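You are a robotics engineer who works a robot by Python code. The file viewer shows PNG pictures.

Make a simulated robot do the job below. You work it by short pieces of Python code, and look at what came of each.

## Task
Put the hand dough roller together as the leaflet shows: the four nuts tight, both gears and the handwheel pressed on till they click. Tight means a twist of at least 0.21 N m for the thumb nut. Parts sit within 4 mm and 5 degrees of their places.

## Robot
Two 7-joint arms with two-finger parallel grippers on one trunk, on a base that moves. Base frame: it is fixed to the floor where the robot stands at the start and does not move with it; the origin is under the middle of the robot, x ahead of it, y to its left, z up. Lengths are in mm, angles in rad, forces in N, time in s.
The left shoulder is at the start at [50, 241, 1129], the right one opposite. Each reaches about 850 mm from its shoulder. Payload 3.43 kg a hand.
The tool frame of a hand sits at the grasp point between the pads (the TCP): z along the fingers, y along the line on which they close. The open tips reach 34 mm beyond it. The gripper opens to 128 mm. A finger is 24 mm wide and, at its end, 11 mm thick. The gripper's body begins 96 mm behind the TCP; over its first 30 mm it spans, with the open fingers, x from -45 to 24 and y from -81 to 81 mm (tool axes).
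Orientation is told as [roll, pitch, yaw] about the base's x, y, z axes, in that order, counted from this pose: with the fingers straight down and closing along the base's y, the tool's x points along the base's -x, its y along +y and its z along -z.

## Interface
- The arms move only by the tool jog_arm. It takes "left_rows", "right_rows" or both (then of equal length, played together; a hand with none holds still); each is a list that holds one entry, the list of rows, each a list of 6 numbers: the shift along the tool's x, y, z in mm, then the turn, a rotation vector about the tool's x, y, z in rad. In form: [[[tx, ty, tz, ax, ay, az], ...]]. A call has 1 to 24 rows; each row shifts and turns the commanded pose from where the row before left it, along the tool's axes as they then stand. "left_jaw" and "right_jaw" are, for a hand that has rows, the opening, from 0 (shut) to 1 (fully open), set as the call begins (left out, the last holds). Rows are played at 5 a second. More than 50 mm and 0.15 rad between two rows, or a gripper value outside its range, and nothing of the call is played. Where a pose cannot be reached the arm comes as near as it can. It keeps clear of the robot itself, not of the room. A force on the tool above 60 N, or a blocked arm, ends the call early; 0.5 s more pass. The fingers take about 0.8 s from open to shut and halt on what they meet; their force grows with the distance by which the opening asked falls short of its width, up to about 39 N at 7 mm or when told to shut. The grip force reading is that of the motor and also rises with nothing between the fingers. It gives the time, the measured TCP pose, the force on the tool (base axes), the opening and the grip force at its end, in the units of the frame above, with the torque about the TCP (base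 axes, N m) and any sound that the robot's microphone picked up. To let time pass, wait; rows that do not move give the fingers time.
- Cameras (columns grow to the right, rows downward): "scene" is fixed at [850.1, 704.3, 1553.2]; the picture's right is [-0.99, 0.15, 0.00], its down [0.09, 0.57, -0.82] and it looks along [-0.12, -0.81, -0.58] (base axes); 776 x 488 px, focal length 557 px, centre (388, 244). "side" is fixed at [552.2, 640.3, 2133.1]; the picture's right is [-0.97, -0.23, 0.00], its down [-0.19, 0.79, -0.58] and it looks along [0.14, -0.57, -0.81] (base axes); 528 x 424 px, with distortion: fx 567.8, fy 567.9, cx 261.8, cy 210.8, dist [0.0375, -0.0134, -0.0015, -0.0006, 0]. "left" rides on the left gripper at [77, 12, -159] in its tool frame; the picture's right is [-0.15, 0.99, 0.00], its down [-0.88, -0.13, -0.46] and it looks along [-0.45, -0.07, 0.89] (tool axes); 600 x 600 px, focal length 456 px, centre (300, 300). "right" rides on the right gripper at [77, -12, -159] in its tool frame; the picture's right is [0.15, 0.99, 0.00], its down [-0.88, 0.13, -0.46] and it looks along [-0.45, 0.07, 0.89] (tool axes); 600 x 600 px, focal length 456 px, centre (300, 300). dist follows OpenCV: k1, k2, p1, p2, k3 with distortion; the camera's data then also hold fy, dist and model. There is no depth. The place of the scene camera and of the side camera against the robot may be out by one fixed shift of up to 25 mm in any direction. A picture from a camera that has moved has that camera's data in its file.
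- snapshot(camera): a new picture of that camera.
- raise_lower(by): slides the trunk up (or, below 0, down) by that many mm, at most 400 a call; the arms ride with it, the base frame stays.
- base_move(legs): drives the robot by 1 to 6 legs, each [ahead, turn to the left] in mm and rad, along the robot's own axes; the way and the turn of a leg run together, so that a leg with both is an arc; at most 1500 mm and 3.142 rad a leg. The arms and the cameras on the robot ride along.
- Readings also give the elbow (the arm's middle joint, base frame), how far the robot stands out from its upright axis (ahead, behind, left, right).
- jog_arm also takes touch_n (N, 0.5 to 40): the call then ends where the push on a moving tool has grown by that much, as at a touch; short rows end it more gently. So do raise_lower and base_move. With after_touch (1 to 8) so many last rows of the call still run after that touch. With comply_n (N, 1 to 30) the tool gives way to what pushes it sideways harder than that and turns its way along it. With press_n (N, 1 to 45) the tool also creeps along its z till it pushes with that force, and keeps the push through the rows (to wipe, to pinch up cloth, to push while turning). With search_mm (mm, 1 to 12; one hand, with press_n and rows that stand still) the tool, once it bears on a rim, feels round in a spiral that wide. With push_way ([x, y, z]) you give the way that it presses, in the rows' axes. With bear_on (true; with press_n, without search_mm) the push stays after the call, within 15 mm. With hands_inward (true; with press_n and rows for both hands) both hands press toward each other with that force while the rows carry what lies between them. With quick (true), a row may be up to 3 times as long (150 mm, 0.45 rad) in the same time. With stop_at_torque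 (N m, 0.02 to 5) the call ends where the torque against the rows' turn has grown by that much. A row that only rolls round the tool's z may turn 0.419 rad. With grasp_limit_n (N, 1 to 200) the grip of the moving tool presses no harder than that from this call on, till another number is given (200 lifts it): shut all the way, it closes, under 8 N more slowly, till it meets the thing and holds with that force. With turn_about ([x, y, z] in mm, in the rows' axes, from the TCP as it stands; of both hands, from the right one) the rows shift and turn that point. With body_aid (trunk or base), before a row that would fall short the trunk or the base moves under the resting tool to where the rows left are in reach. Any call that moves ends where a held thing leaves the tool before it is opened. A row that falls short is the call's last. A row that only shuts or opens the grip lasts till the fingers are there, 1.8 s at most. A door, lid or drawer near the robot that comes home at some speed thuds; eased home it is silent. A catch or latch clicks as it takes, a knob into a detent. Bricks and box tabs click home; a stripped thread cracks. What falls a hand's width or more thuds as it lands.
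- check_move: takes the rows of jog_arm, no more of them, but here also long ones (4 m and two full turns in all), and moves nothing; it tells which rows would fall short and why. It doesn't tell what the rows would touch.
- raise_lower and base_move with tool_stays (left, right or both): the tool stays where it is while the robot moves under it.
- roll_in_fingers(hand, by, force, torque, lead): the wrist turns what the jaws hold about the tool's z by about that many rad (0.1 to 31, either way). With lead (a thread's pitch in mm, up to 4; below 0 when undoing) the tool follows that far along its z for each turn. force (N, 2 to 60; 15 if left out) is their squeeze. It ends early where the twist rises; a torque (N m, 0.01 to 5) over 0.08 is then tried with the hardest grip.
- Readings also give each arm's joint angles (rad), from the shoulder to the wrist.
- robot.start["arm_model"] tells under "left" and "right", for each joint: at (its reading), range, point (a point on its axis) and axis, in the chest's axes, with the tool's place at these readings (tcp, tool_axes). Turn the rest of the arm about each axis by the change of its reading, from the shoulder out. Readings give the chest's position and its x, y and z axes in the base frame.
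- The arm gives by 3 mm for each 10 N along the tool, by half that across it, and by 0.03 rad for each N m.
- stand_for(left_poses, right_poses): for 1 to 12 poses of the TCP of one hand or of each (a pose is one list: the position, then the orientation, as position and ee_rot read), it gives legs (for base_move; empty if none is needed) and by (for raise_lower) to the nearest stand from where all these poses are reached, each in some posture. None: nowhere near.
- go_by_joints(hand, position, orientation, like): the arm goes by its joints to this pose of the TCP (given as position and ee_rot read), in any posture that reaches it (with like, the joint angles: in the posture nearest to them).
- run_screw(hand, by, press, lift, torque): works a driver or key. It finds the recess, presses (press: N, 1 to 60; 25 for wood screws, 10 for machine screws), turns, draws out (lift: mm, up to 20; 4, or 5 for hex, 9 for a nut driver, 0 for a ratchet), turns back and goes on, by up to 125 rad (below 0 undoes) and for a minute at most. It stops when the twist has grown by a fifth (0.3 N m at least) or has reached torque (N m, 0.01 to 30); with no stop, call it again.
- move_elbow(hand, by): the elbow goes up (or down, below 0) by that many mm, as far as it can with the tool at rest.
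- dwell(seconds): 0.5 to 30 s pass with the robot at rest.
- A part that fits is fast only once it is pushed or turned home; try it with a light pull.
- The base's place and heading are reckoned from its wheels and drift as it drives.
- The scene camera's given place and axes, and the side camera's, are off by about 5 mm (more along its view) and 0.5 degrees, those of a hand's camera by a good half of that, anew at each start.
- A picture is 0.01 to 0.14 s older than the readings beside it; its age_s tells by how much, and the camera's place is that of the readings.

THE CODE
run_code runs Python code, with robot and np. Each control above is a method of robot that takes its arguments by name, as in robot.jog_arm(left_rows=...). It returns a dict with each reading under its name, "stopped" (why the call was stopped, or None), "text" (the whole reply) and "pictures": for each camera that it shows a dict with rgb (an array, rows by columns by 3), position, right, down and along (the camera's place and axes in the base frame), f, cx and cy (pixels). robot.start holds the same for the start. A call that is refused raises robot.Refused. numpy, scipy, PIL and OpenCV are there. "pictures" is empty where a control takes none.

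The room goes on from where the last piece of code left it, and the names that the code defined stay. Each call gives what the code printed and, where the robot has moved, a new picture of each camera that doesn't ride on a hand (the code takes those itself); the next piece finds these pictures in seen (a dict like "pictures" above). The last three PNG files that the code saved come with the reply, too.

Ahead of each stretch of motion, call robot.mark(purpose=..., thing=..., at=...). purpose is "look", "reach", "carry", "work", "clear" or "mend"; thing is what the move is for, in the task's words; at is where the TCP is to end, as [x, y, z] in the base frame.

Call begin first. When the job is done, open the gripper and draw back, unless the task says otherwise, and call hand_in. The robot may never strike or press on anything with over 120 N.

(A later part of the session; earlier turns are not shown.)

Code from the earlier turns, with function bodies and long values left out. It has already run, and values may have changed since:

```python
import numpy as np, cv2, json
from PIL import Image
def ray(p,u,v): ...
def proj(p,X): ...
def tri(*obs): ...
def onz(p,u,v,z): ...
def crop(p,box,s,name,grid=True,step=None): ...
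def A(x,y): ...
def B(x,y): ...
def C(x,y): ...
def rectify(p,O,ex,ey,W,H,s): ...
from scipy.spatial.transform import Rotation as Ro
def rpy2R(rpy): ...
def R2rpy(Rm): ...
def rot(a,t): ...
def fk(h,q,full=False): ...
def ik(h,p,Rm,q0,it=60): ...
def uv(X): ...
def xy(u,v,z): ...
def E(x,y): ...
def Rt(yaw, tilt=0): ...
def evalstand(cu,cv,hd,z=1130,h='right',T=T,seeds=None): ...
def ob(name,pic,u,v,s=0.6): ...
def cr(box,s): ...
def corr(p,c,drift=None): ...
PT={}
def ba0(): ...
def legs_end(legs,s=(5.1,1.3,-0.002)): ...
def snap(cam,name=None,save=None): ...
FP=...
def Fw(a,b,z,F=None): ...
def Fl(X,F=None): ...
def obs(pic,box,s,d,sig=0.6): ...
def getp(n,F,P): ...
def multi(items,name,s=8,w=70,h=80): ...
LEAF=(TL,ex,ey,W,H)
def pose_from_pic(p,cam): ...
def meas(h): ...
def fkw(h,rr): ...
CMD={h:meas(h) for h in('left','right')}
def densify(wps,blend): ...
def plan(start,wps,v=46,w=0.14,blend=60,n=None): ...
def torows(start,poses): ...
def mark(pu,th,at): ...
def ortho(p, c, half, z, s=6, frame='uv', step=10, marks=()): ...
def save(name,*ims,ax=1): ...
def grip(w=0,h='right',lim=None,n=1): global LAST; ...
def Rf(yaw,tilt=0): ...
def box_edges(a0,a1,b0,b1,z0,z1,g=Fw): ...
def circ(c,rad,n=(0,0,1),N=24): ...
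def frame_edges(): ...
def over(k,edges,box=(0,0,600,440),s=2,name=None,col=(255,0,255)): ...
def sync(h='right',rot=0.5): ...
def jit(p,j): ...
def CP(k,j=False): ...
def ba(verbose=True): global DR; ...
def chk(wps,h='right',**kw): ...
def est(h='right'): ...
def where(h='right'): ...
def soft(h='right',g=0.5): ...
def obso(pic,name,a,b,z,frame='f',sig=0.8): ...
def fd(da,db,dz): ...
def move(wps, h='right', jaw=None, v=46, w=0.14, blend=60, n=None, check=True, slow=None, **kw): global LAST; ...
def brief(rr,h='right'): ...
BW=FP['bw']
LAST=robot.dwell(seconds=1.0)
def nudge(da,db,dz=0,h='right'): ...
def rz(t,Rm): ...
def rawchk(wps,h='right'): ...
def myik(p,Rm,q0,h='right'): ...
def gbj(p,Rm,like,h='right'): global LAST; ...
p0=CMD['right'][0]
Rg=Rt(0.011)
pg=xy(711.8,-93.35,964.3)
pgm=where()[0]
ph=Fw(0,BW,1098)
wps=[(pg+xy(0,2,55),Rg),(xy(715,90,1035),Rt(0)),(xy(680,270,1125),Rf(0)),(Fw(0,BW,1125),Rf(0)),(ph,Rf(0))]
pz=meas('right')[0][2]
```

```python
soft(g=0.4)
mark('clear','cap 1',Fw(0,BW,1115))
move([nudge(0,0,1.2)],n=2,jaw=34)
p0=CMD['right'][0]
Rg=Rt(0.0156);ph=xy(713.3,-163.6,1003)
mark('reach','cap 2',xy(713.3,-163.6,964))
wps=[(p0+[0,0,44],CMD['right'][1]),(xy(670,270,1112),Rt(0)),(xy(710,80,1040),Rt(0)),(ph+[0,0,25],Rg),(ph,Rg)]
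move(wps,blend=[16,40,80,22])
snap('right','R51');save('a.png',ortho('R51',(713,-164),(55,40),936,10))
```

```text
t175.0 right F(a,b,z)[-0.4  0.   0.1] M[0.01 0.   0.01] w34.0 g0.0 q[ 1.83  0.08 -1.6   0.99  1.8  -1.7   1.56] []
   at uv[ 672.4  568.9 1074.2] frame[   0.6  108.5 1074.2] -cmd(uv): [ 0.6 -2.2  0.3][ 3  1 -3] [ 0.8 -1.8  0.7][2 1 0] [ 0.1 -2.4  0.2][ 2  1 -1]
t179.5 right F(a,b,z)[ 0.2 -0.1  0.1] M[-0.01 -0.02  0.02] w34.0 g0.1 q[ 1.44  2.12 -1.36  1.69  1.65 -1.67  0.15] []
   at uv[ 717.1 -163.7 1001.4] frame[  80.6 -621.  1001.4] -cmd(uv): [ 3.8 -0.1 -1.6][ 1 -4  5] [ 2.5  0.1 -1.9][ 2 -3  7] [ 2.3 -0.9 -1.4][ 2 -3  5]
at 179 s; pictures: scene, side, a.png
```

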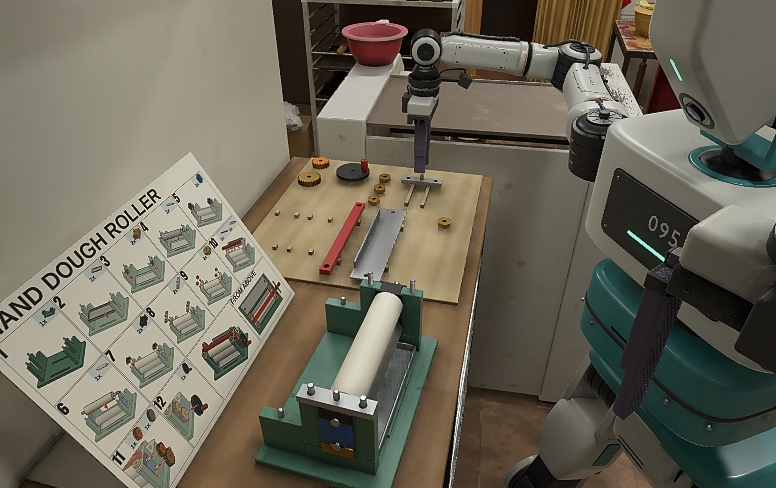

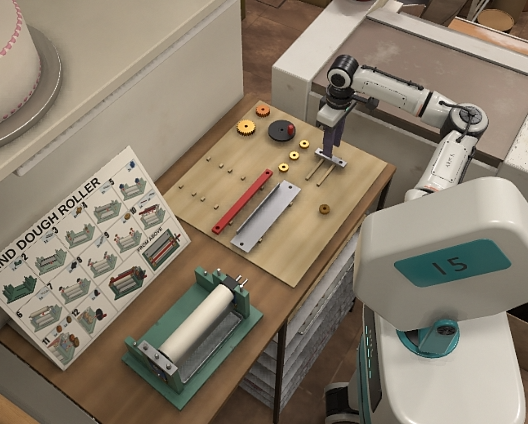

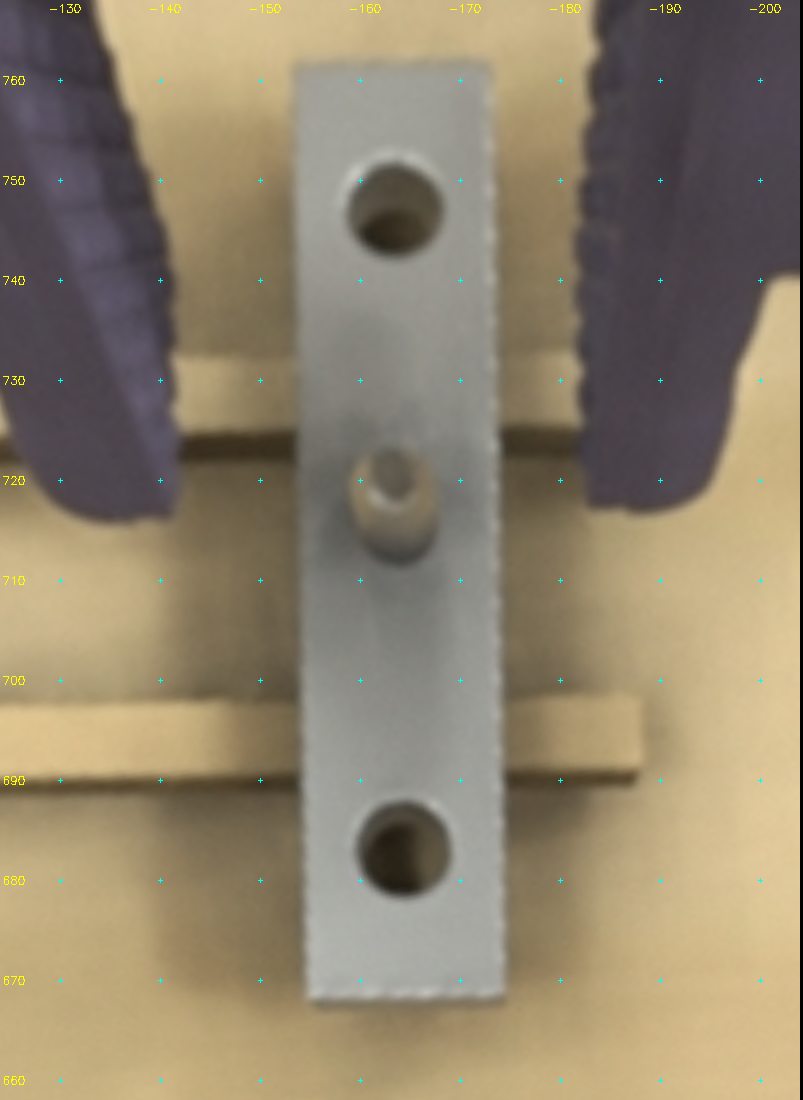

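```python
def rel(u,v,z):
    p=CMD['right'][0]+xy(u,v,0)-meas('right')[0];p[2]=z;return p
soft(g=0.7)
Rg=Rt(0.013);pg=rel(715.2,-163.9,964)
move([(pg+[0,0,22],Rg),(pg,Rg)],v=11,blend=8)
grip(0);pgm=where()[0];snap('right','R52')
soft(g=0.4)
ph=Fw(0,-BW,1098)
mark('carry','cap 2',Fw(0,-BW,1072))
wps=[(pg+xy(0,2,50),Rg),(xy(715,110,1025),Rt(0)),(Fw(0,-BW-55,1120),Rf(0)),(Fw(0,-BW,1120),Rf(0)),(ph,Rf(0))]
move(wps,blend=[25,70,35,9],slow=(12,6))
snap('right','R53')
pz=meas('right')[0][2]
save('a.png',ortho('R53',(-5,-BW),(55,22),pz-(pgm[2]-936),10,'f'),ortho('R53',(-5,-BW),(55,22),FP['zp'],10,'f'));print(Fl(CP('R53')['position']))
over('R53',frame_edges(),(150,60,450,420),3.4,'b.png');
```

```text
t181.1 right F(a,b,z)[-0.3 -0.7  0. ] M[ 0.02  0.02 -0.02] w34.0 g0.1 q[ 1.44  2.13 -1.47  1.72  1.64 -1.55  0.17] []
   at uv[ 711.6 -163.7  965. ] frame[  75.1 -621.3  965. ] -cmd(uv): [-2.   0.2  1. ][ 1 -2  0] [-2.9 -0.1  0.7][ 2 -3 -1] [-2.6  0.1  1.4][ 2 -3 -1]
t181.6 right F(a,b,z)[1.1 0.5 0.6] M[0.02 0.05 0.01] w18.9 g39.0 q[ 1.44  2.13 -1.47  1.72  1.64 -1.55  0.17] []
   at uv[ 711.7 -163.7  965. ] frame[  75.2 -621.3  965. ] -cmd(uv): [-1.9  0.2  1. ][ 1 -2  0] [-2.9 -0.1  0.8][ 2 -3 -1] [-2.6  0.1  1.4][ 2 -3 -1]
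t185.5 right F(a,b,z)[-0.2  0.7 -1.1] M[-0.   -0.02  0.04] w18.8 g38.9 q[ 1.89  0.8  -1.49  1.87  1.88 -1.8   1.76] []
   at uv[ 661.3  351.1 1096.6] frame[  -0.  -109.5 1096.6] -cmd(uv): [-0.   0.5 -1.4][-2  0 -2] [-0.6 -1.1 -0.3][-3 -1 -3] [ 0.3  1.2 -0.6][-1 -2 -1]
[ -79.30086423 -117.0316033  1254.18935806]
at 185 s; pictures: scene, side, a.png, b.png
```

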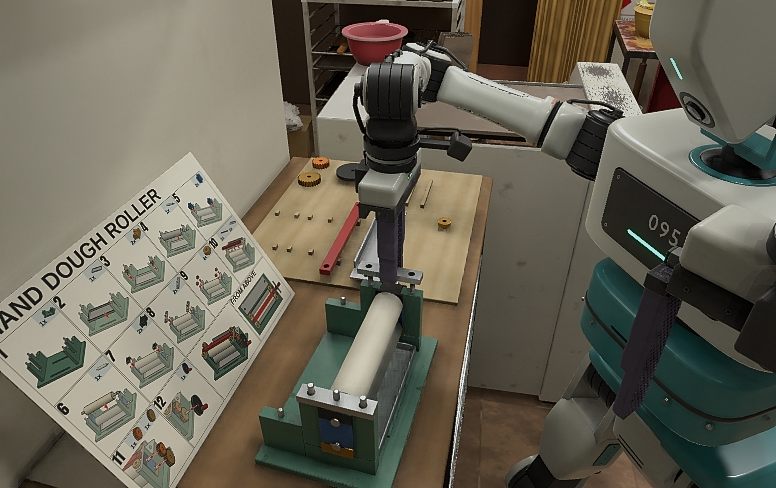

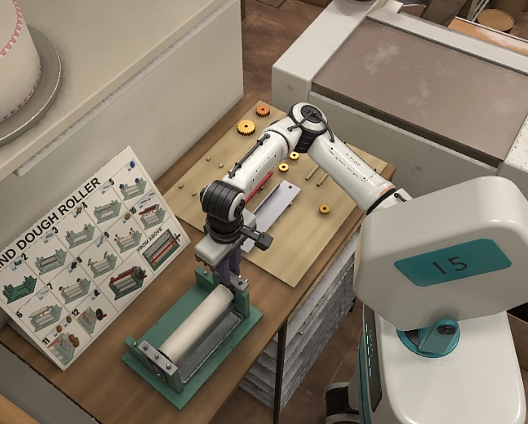

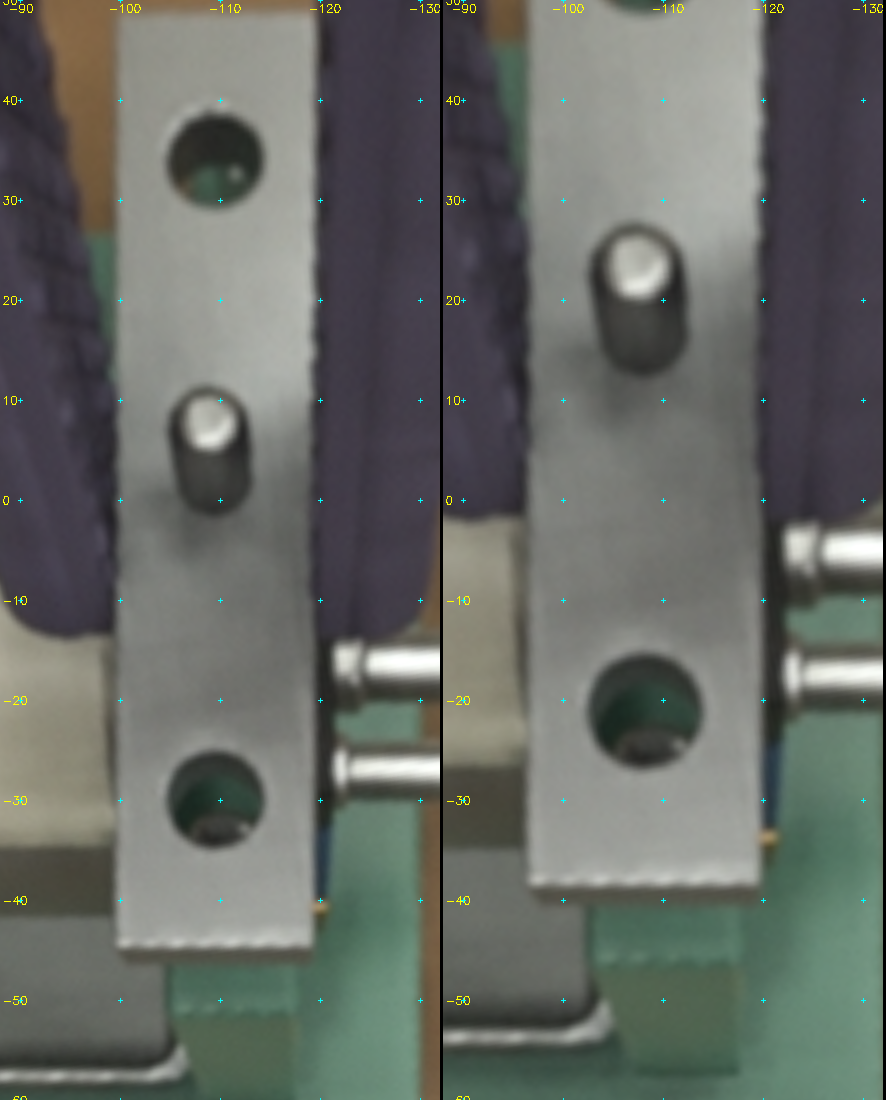

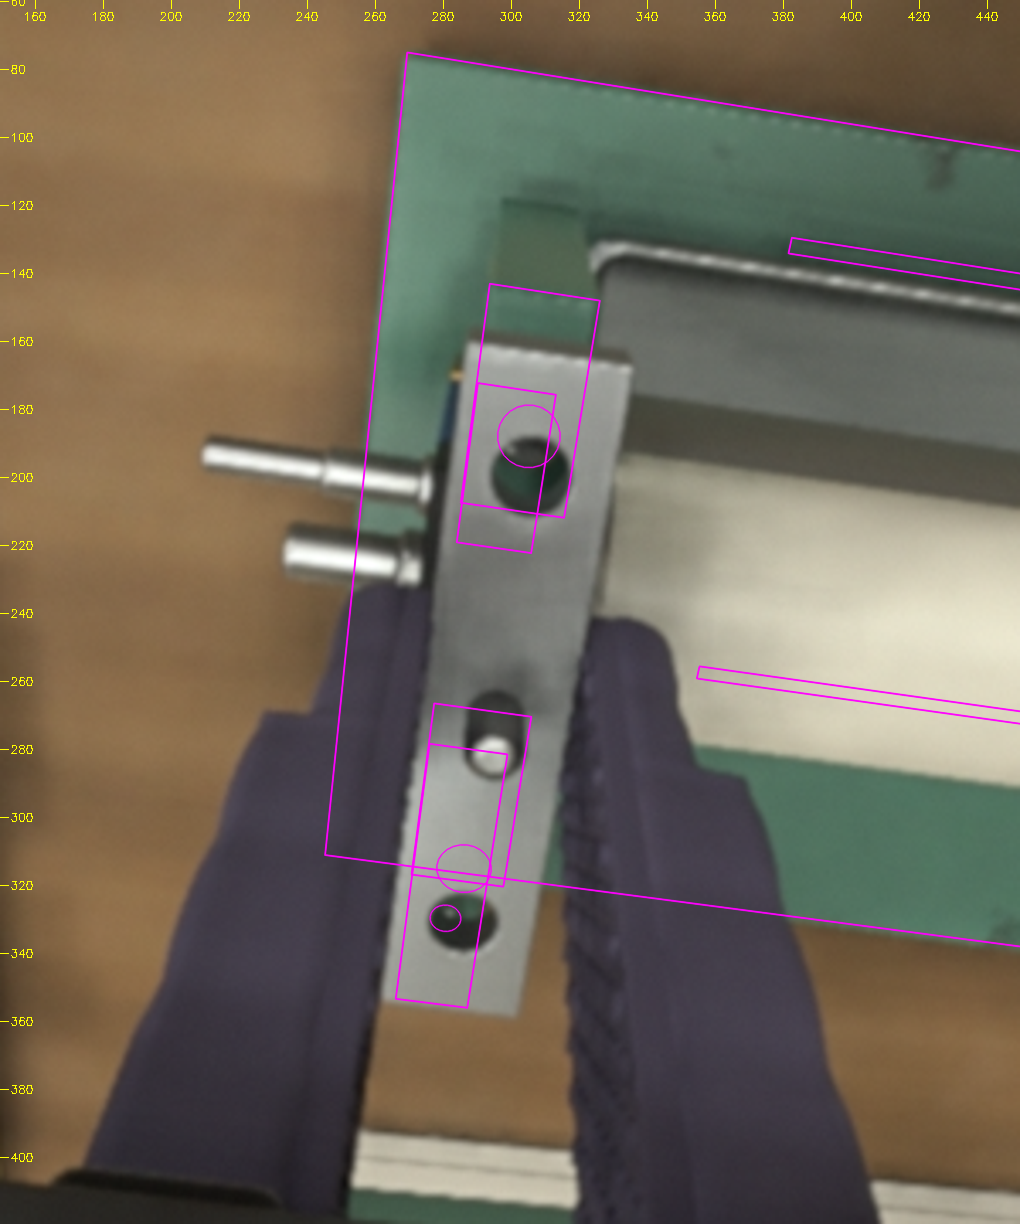

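```python
move([nudge(-1.8,-0.85,-0.5),nudge(-1.8,-0.85,-32)],v=4,blend=0.8,touch_n=6)
snap('right','R54');over('R54',frame_edges(),(150,60,450,420),3.4,'b.png');
```

```text
t188.0 right F(a,b,z)[-0.1  0.   1. ] M[ 0.    0.01 -0.03] w18.8 g38.7 q[ 1.84  0.81 -1.5   1.91  1.84 -1.76  1.77] ["stopped in row 10 (right hand): the force on the tool changed by as much as was asked; the commanded pose now lies on the row's line, as far along as the tool g"]
   at uv[ 659.   351.1 1074.1] frame[  -2.3 -109.7 1074.1] -cmd(uv): [-0.4  1.2  0. ][-1 -1 -1] [ 0.2 -0.  -0.4][-3 -1 -3] [ 0.8  1.4 -0.1][-1 -2 -1]
at 188 s; pictures: scene, side, b.png
```

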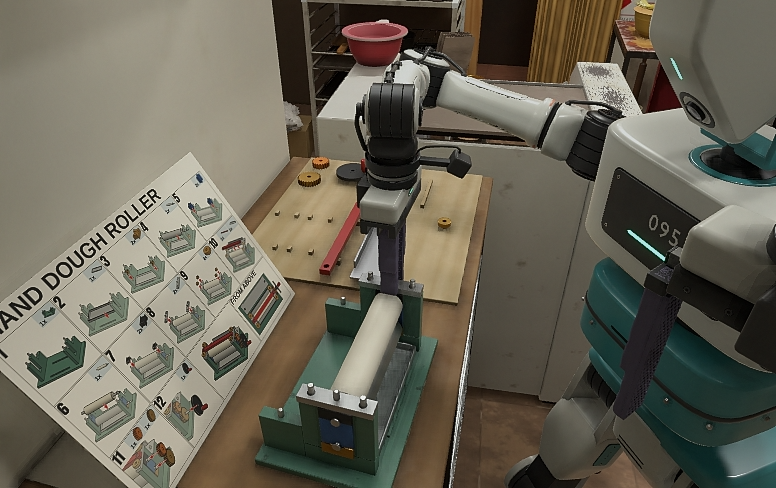

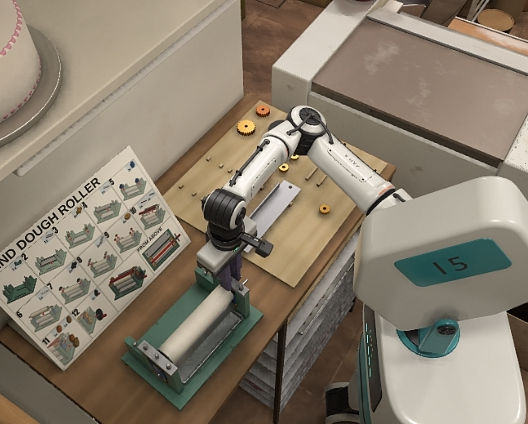

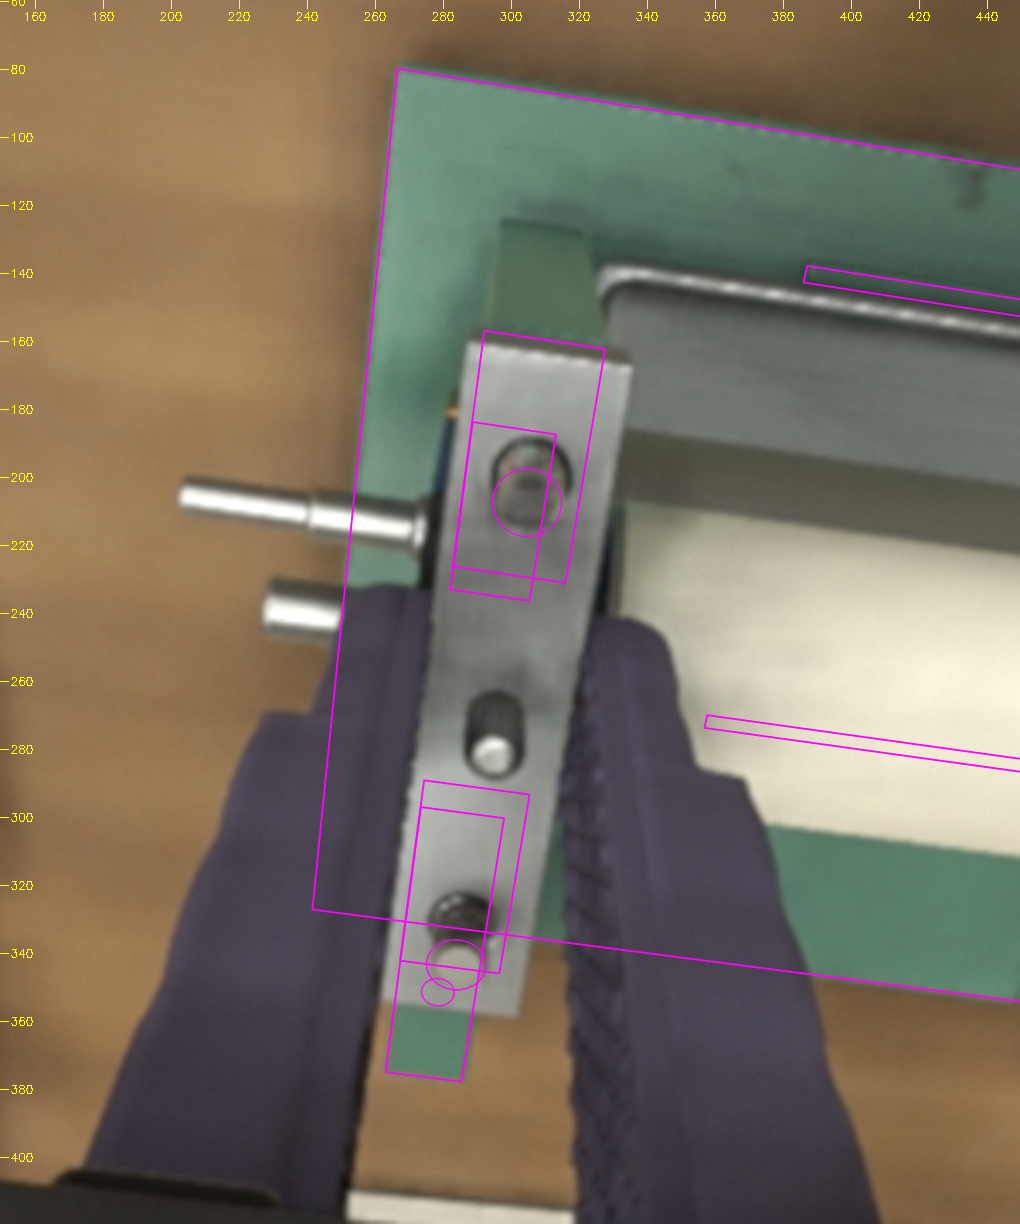

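```python
soft(g=0.4)
mark('clear','cap 2',Fw(0,-BW,1115))
move([nudge(0,0,1.2)],n=2,jaw=36)
def sideview(k,c,half,s,ax='a'):
    # rectify onto the vertical plane through c, facing the camera
    p=CP(k);d=c-p['position'];d[2]=0;d/=np.linalg.norm(d);e=np.array([d[1],-d[0],0])
    im=rectify(p,c-e*half[0]+np.array([0,0,half[1]]),e,np.array([0,0,-1.]),2*half[0],2*half[1],s)
    for z in range(int(c[2]-half[1])//5*5+5,int(c[2]+half[1]),5):
        y=int((c[2]+half[1]-z)*s);cv2.line(im,(0,y),(6,y),(255,255,0),1);cv2.putText(im,str(z),(8,y+4),0,0.35,(255,255,0),1)
    return im
save('a.png',*[sideview(k,Fw(32,b,1045),(10,22),14) for k,b in (('R46',-BW),('R45',-BW),('R40',BW),('R12',BW))])
save('b.png',sideview('S0',PT['nut3']-[0,0,8],(20,22),10),sideview('R47',PT['nut3']-[0,0,8],(20,22),10),sideview('R28',PT['nut3']-[0,0,8],(20,22),10))
TL,ex,ey,W,H=LEAF
Image.fromarray(rectify(CP('S0'),TL+ex*250+ey*105,ex,ey,90,45,10)).save('c.png')
```

```text
t189.2 right F(a,b,z)[ 0.4 -0.4 -0.2] M[-0.   -0.01 -0.02] w35.4 g0.2 q[ 1.85  0.82 -1.5   1.9   1.84 -1.76  1.76] []
   at uv[ 660.5  350.2 1073.5] frame[  -0.7 -110.5 1073.5] -cmd(uv): [ 1.1  0.1 -1.7][-1  0 -3] [ 1.2 -1.   1.4][-2 -1 -2] [2.6 0.2 0.5][ 0 -2 -1]
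at 189 s; pictures: scene, side, a.png, b.png, c.png
```

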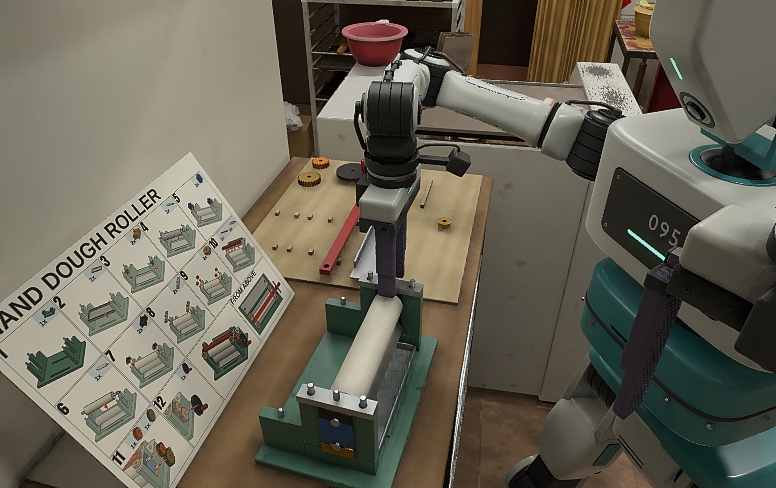

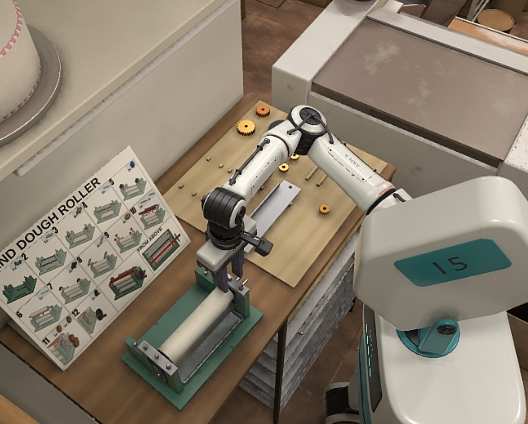

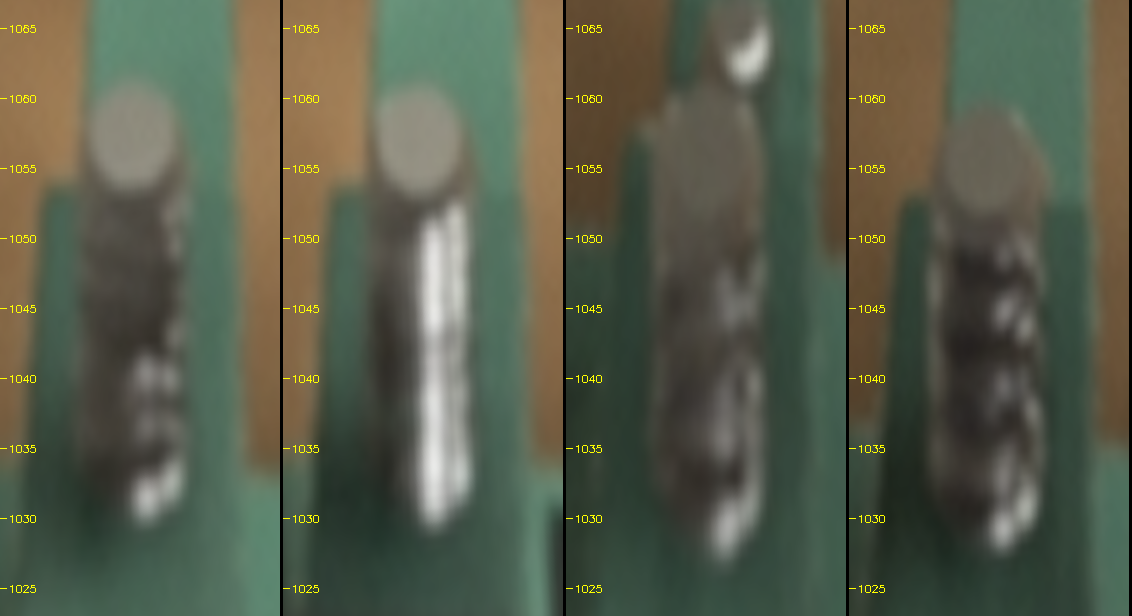

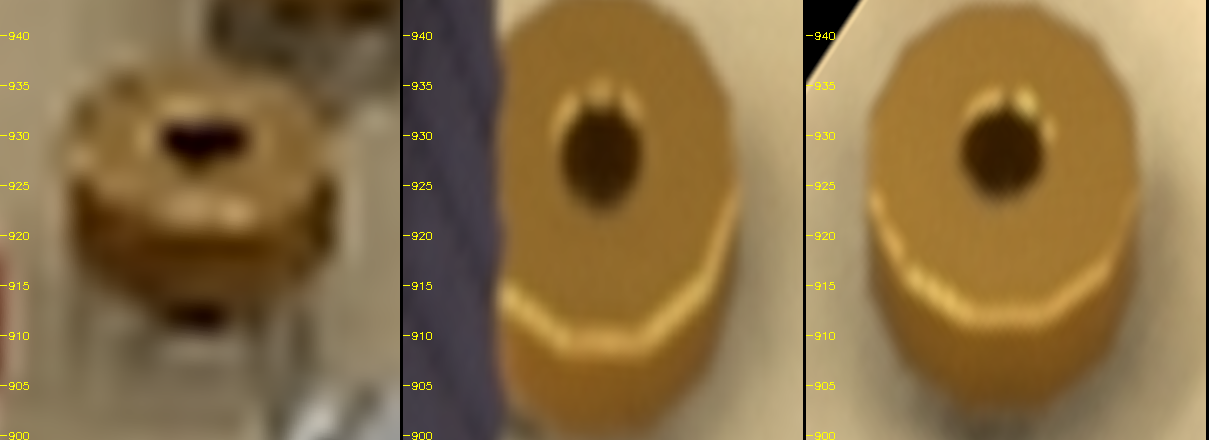

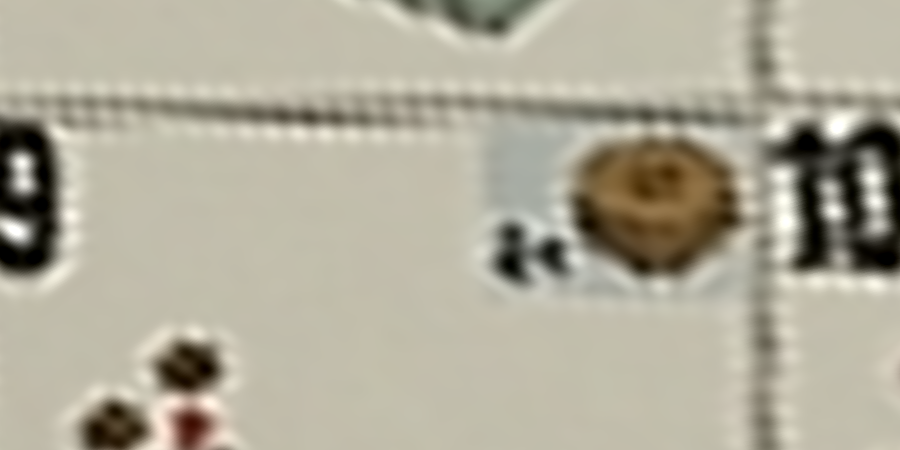

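```python
p0=CMD['right'][0]
c=uv(PT['nut4'])
Rg=Rf(0.78);ph=xy(c[0],c[1],990)
mark('reach','thumb nut 1',xy(c[0],c[1],956))
wps=[(p0+[0,0,44],CMD['right'][1]),(xy(670,270,1108),Rf(0.15)),(xy(690,100,1035),Rf(0.5)),(ph+[0,0,25],Rg),(ph,Rg)]
move(wps,blend=[16,40,70,22],jaw=40)
snap('right','R55');save('a.png',ortho('R55',(c[0],c[1]),(30,30),929.7,14,step=5))
```

```text
t192.0 right F(a,b,z)[-0.1 -0.3  0.1] M[ 0.01  0.03 -0.04] w40.0 g0.1 q[ 1.61  2.16 -1.44  2.32  1.67 -1.7   0.02] []
   at uv[634.7 -10.7 990. ] frame[  -9.1 -472.2  990. ] -cmd(uv): [-0.5 -1.4  0. ][ 0 -4  1] [-1.5 -0.9  1.1][ 1 -4  0] [-2.2 -1.3  0.5][ 2 -3  1]
at 192 s; pictures: scene, side, a.png
```

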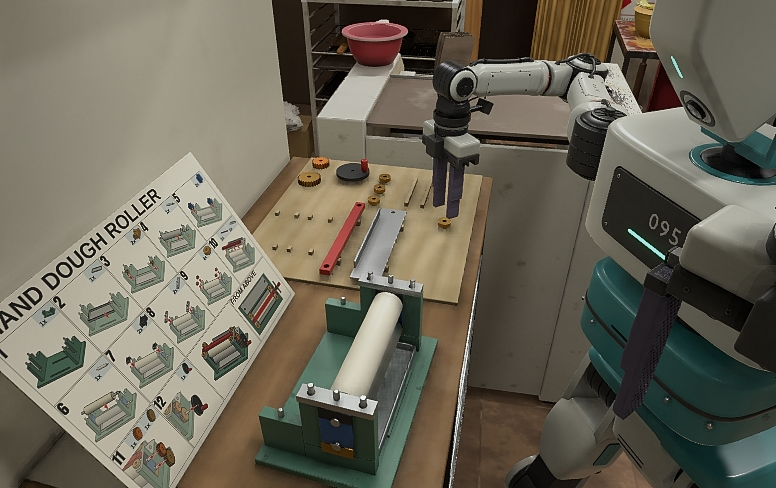

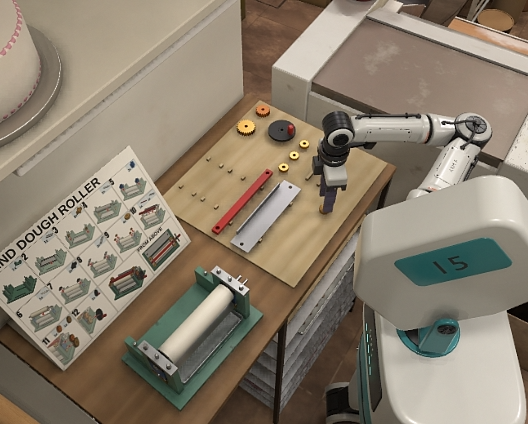

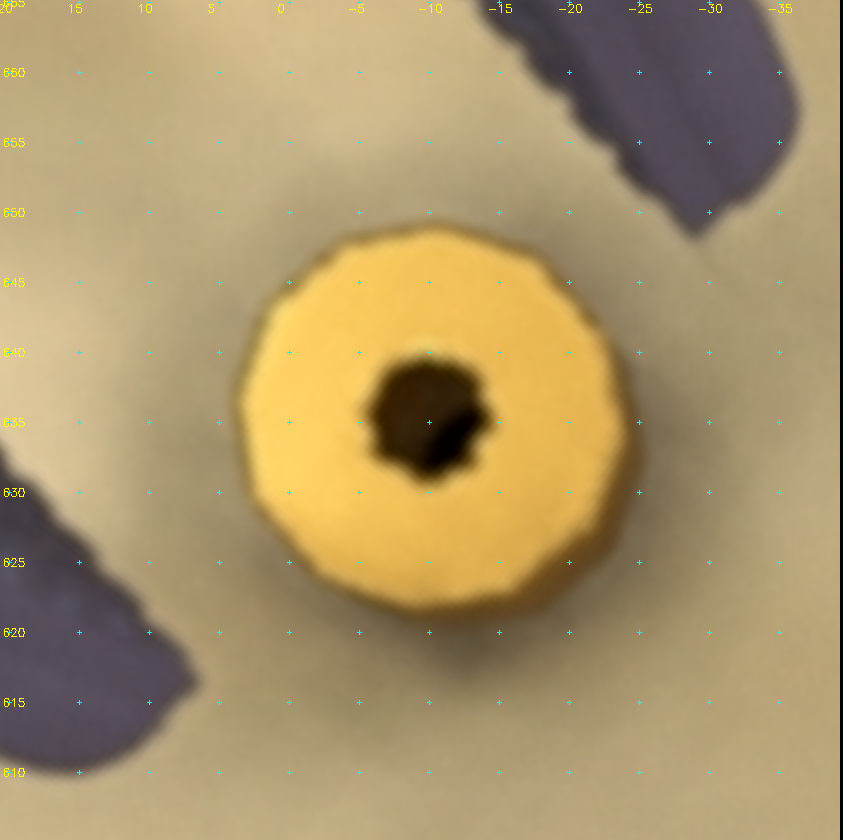

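```python
soft(g=0.7)
pg=rel(635.4,-10.0,956.5)
move([(pg+[0,0,18],Rg),(pg,Rg)],v=10,blend=8)
grip(0);pgm=where()[0];snap('right','R56')
soft(g=0.4)
ST=FP['st']
ph=Fw(-ST,-BW,1102)
mark('carry','thumb nut 1',Fw(-ST,-BW,1096))
wps=[(pg+xy(6,2,50),Rg),(xy(690,130,1025),Rg),(ph+fd(8,-55,24),Rg),(ph+[0,0,24],Rg),(ph,Rg)]
move(wps,blend=[25,60,35,10],slow=(12,6))
snap('right','R57')
pz=meas('right')[0][2]
save('a.png',ortho('R56',(635,-10),(30,25),929.7,10,step=5),ortho('R57',(-ST,-BW),(30,25),pz-(pgm[2]-929.7),10,'f',step=5),ortho('R57',(-ST,-BW),(30,25),1044,10,'f',step=5));print(Fl(CP('R57')['position']))
def cap_edges():
    E_=[]
    for s in(-1,1): E_+=box_edges(-46.5,46.5,s*BW-10,s*BW+10,1044,1044)+circ(Fw(0,s*BW,1056.5),3)
    return E_
over('R57',frame_edges()+cap_edges(),(150,60,450,420),3.4,'b.png');
```

```text
t193.5 right F(a,b,z)[ 1.  -0.4 -0.3] M[ 0.07 -0.05 -0.01] w40.0 g0.0 q[ 1.57  2.17 -1.55  2.33  1.58 -1.58  0.02] []
   at uv[636.4  -7.3 954.5] frame[  -7.6 -468.7  954.5] -cmd(uv): [ 1.1  2.1 -2. ][ 1 -4  1] [ 0.6  0.6 -1.5][ 1 -4  0] [-1.  -0.4 -1.3][ 0 -4  0]
t194.3 right F(a,b,z)[-0.7  0.1 -0.2] M[-0.03  0.01  0.02] w25.0 g38.9 q[ 1.56  2.16 -1.55  2.32  1.59 -1.58  0.02] []
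   at uv[636.1  -8.7 953.3] frame[  -7.8 -470.1  953.3] -cmd(uv): [ 0.9  0.7 -3.2][1 7 0] [ 1.   0.8 -1.4][ 2  7 -2] [-1.1 -0.1 -1.5][2 6 1]
t197.5 right F(a,b,z)[-0.6  1.  -0.3] M[-0.02 -0.01  0.  ] w25.0 g38.9 q[ 1.91  0.78 -1.47  1.95  1.93 -1.78  1.08] []
   at uv[ 629.9  352.  1100.8] frame[ -31.4 -110.1 1100.8] -cmd(uv): [ 0.5 -0.2 -1.2][ 2  2 -3] [-0.   0.4 -0.9][ 4  1 -2] [ 0.3 -1.2 -1.2][ 3  3 -2]
[ -81.80733344 -171.29617576 1258.60911   ]
at 198 s; pictures: scene, side, a.png, b.png
```

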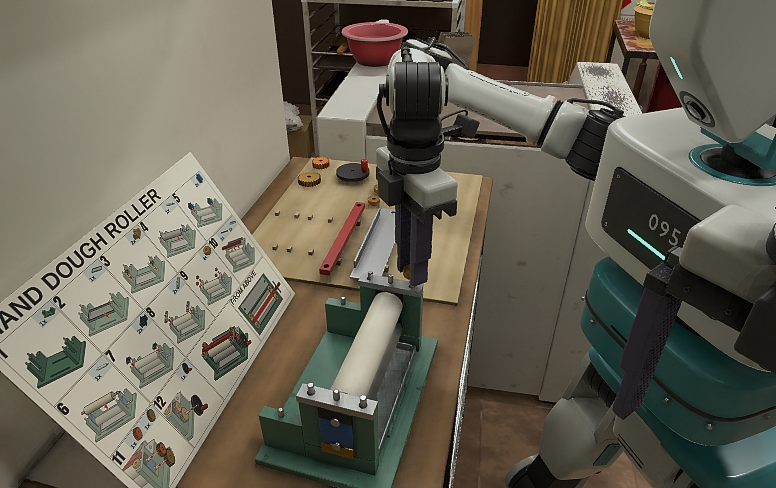

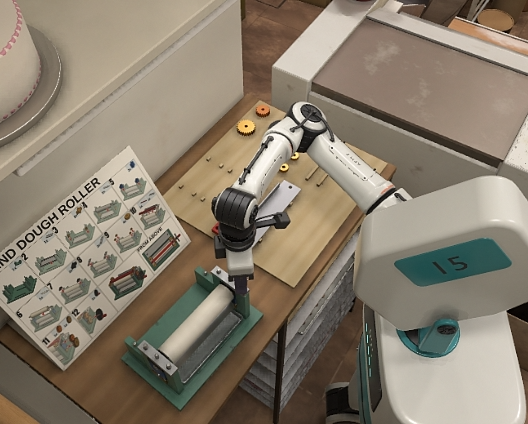

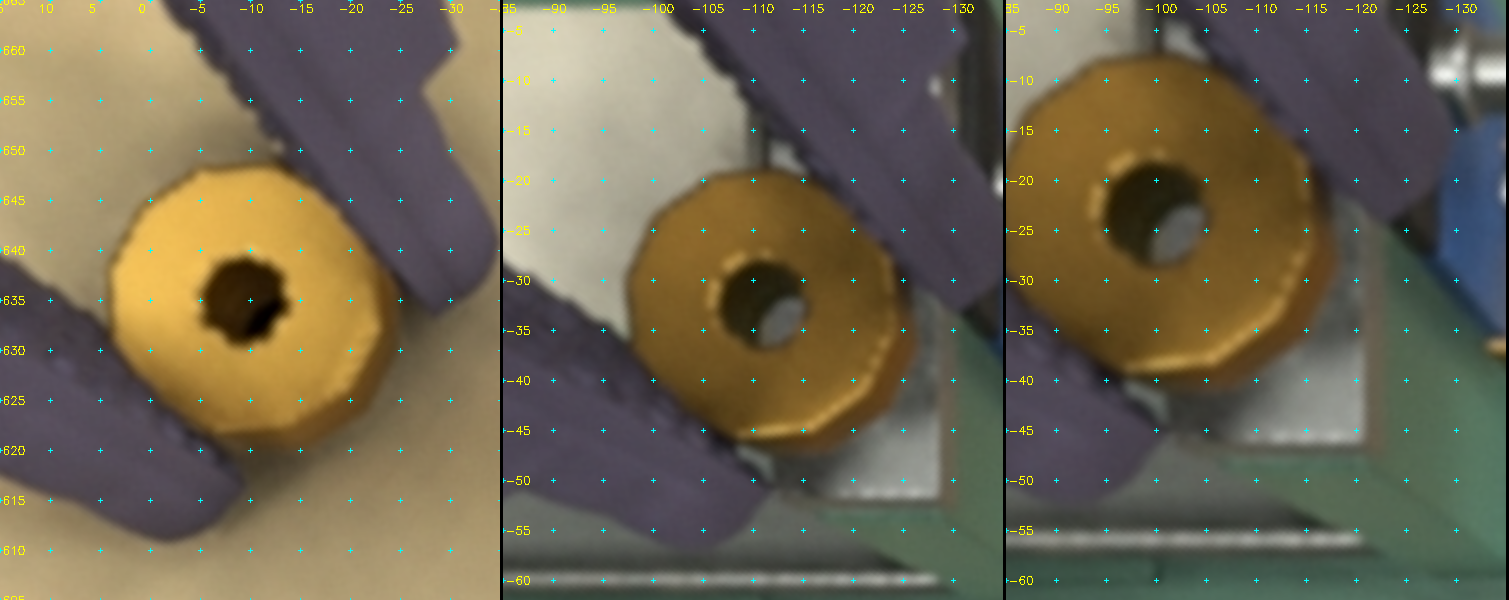

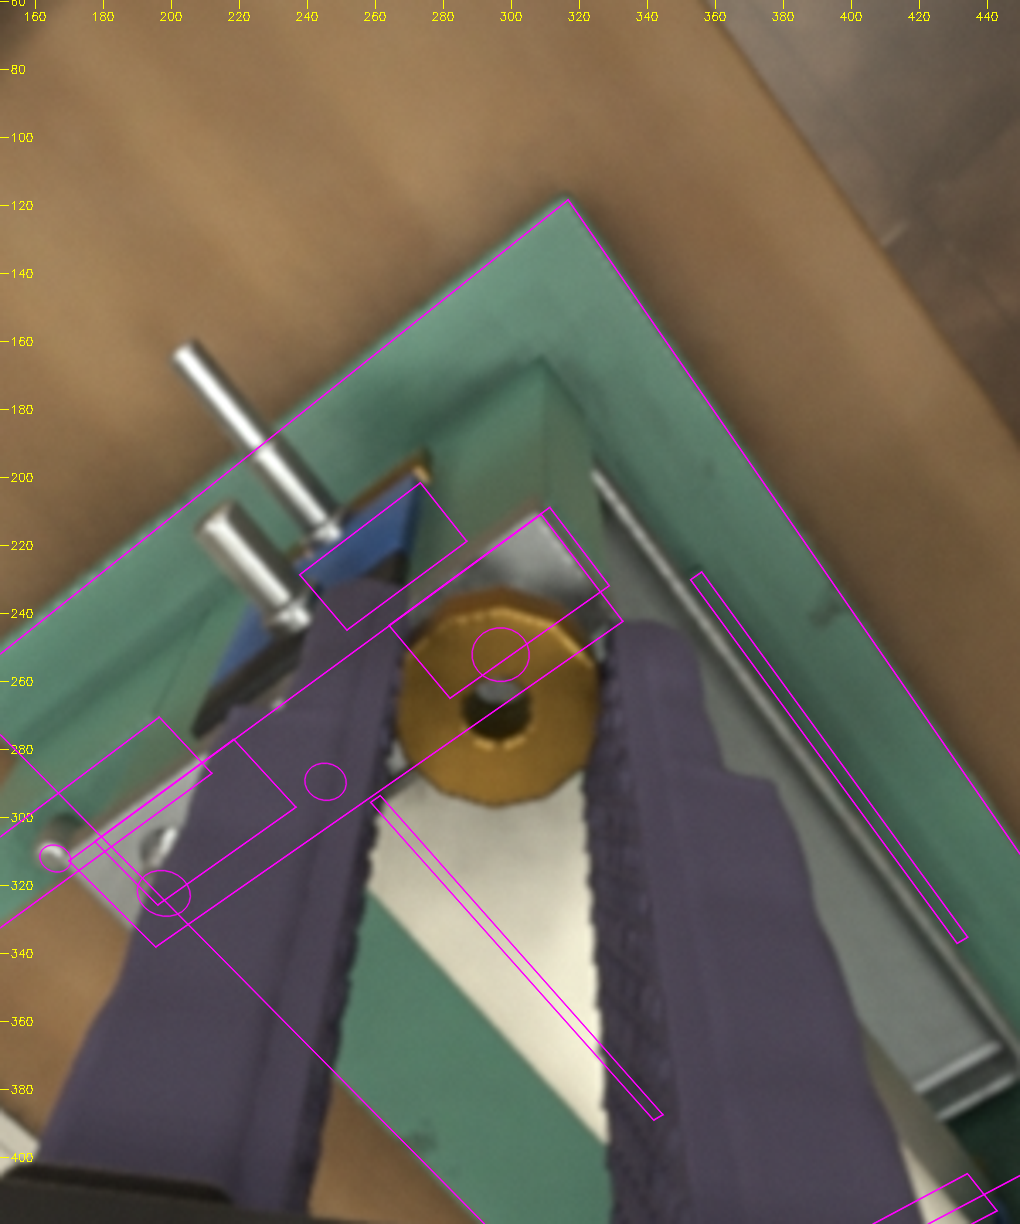

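```python
move([nudge(-0.1,0.2,-2),nudge(-0.1,0.2,-16)],v=2,blend=1,touch_n=4)
snap('right','R58');over('R58',frame_edges()+cap_edges(),(150,60,450,420),3.4,'b.png');
S=snap('scene','S9');crop(S,(360,240,450,320),8,'a.png')
```

```text
t199.3 right F(a,b,z)[-0.1 -0.7  0.4] M[0.05 0.   0.01] w25.0 g38.9 q[ 1.9   0.78 -1.48  1.95  1.91 -1.78  1.07] ["stopped in row 7 (right hand): the force on the tool changed by as much as was asked; the commanded pose now lies on the row's line, as far along as the tool go"]
   at uv[ 632.   353.7 1093.8] frame[ -29.4 -108.3 1093.8] -cmd(uv): [2.8 1.3 0. ][ 0  1 -4] [1.9 0.7 1.2][ 4  0 -2] [ 1.9 -1.3  1.1][ 2  3 -1]
at 199 s; pictures: scene, side, b.png, a.png
```

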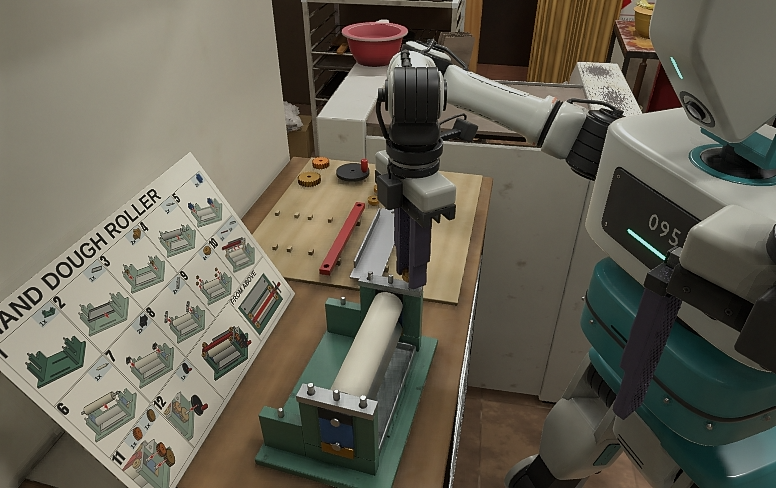

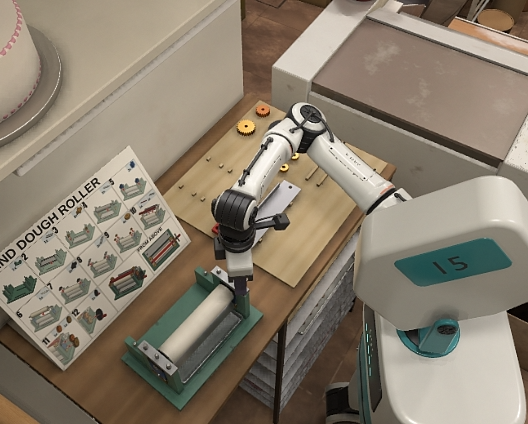

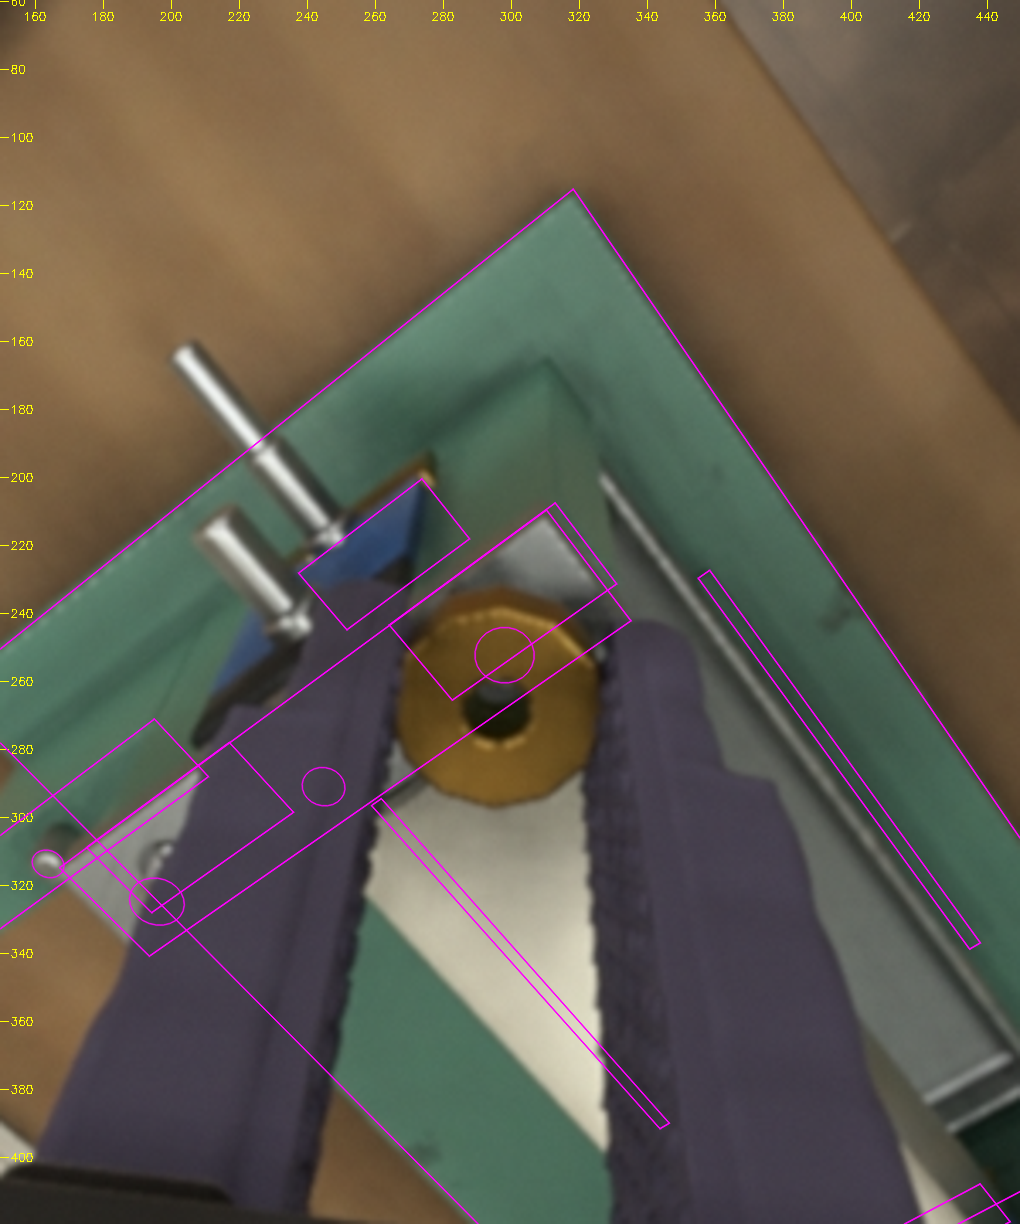

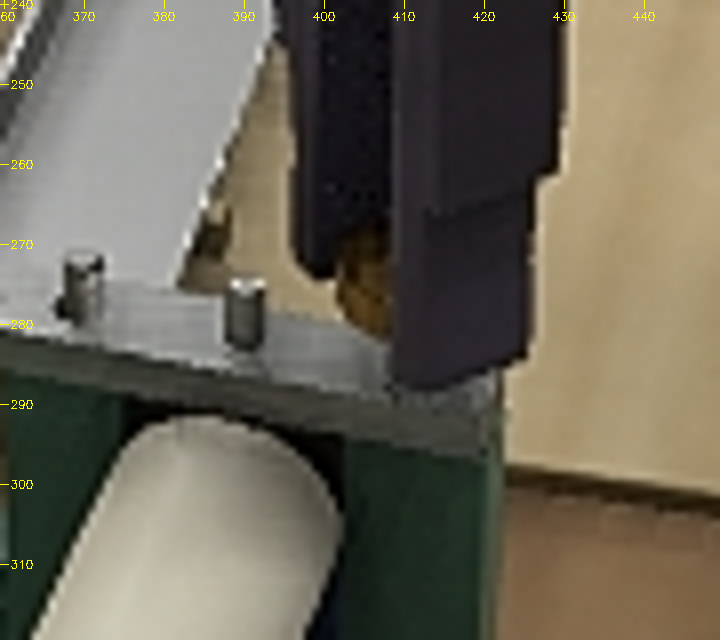

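```python
mark('work','thumb nut 1',Fw(-ST,-BW,1084))
def turn(ang,n=None,h='right',dz=0,**kw):
    global LAST
    n=n or int(np.ceil(abs(ang)/0.3))
    LAST=robot.jog_arm(**{h+'_rows':[[[0,0,dz/n,0,0,ang/n]]*n]},**kw);brief(LAST,h)
    p,Rm=CMD[h];CMD[h]=(p+Rm[:,2]*dz,Rm@Ro.from_rotvec([0,0,ang]).as_matrix())
    pm,Rmm=where(h);print('   yaw',round(R2rpy(Rmm)[2]-FP['psi'],3))
turn(1.75,n=7,press_n=6)
print(LAST['text'])
snap('right','R59');over('R59',frame_edges()+cap_edges(),(150,60,450,420),3.4,'b.png');
```

```text
t201.2 right F(a,b,z)[-3.1 -3.   4. ] M[-0.17  0.18  0.03] w25.0 g39.0 q[ 1.98  0.79 -1.6   1.97  1.94 -1.7   2.81] []
   at uv[ 629.3  351.7 1087.1] frame[ -32.  -110.4 1087.1] -cmd(uv): [ 0.  -0.7 -6.7][-1  3 -4] [-0.2 -2.  -4.9][-1  5 -2] [-0.1 -1.8 -5.2][-2  3 -3]
   yaw -0.974
clock: 201.2
left_position: [582.4, 519.9, 1249.9]
left_ee_rot: [0.004, -0.002, 0.511]
left_contact_force: [-0.8, -0.4, 0.4]
left_moment: [-0.01, 0.0, 0.01]
left_width: 127.9
left_grip_force: 0.0
left_joint angles: [2.601, 0.892, -1.894, 1.745, 2.286, -1.951, 1.189]
left_elbow: [361.3, 681.2, 1360.8]
right_position: [714.2, 91.4, 1088.9]
right_ee_rot: [-0.005, 0.0, -1.401]
right_contact_force: [-4.1, -1.4, 4.0]
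right_moment: [-0.08, 0.23, 0.03]
right_width: 25.0
right_grip_force: 39.0
right_joint angles: [1.981, 0.791, -1.6, 1.967, 1.943, -1.702, 2.806]
right_elbow: [651.4, -195.8, 1278.6]
right joints allow a turn about the tool's z of: [0.175, -5.76]
trunk travel left (down, up): [-358.0, 43.0]
robot x, y, heading: [297.2, 185.0, 0.208]
stands out: [454.0, 280.0, 540.0, 506.0]
chest position: [297.5, 186.0, 1186.6]
chest axes: [[0.9784, 0.2068, 0.0008], [-0.2068, 0.9784, -0.0001], [-0.0008, -0.0001, 1.0]]
at 201 s; pictures: scene, side, b.png
```

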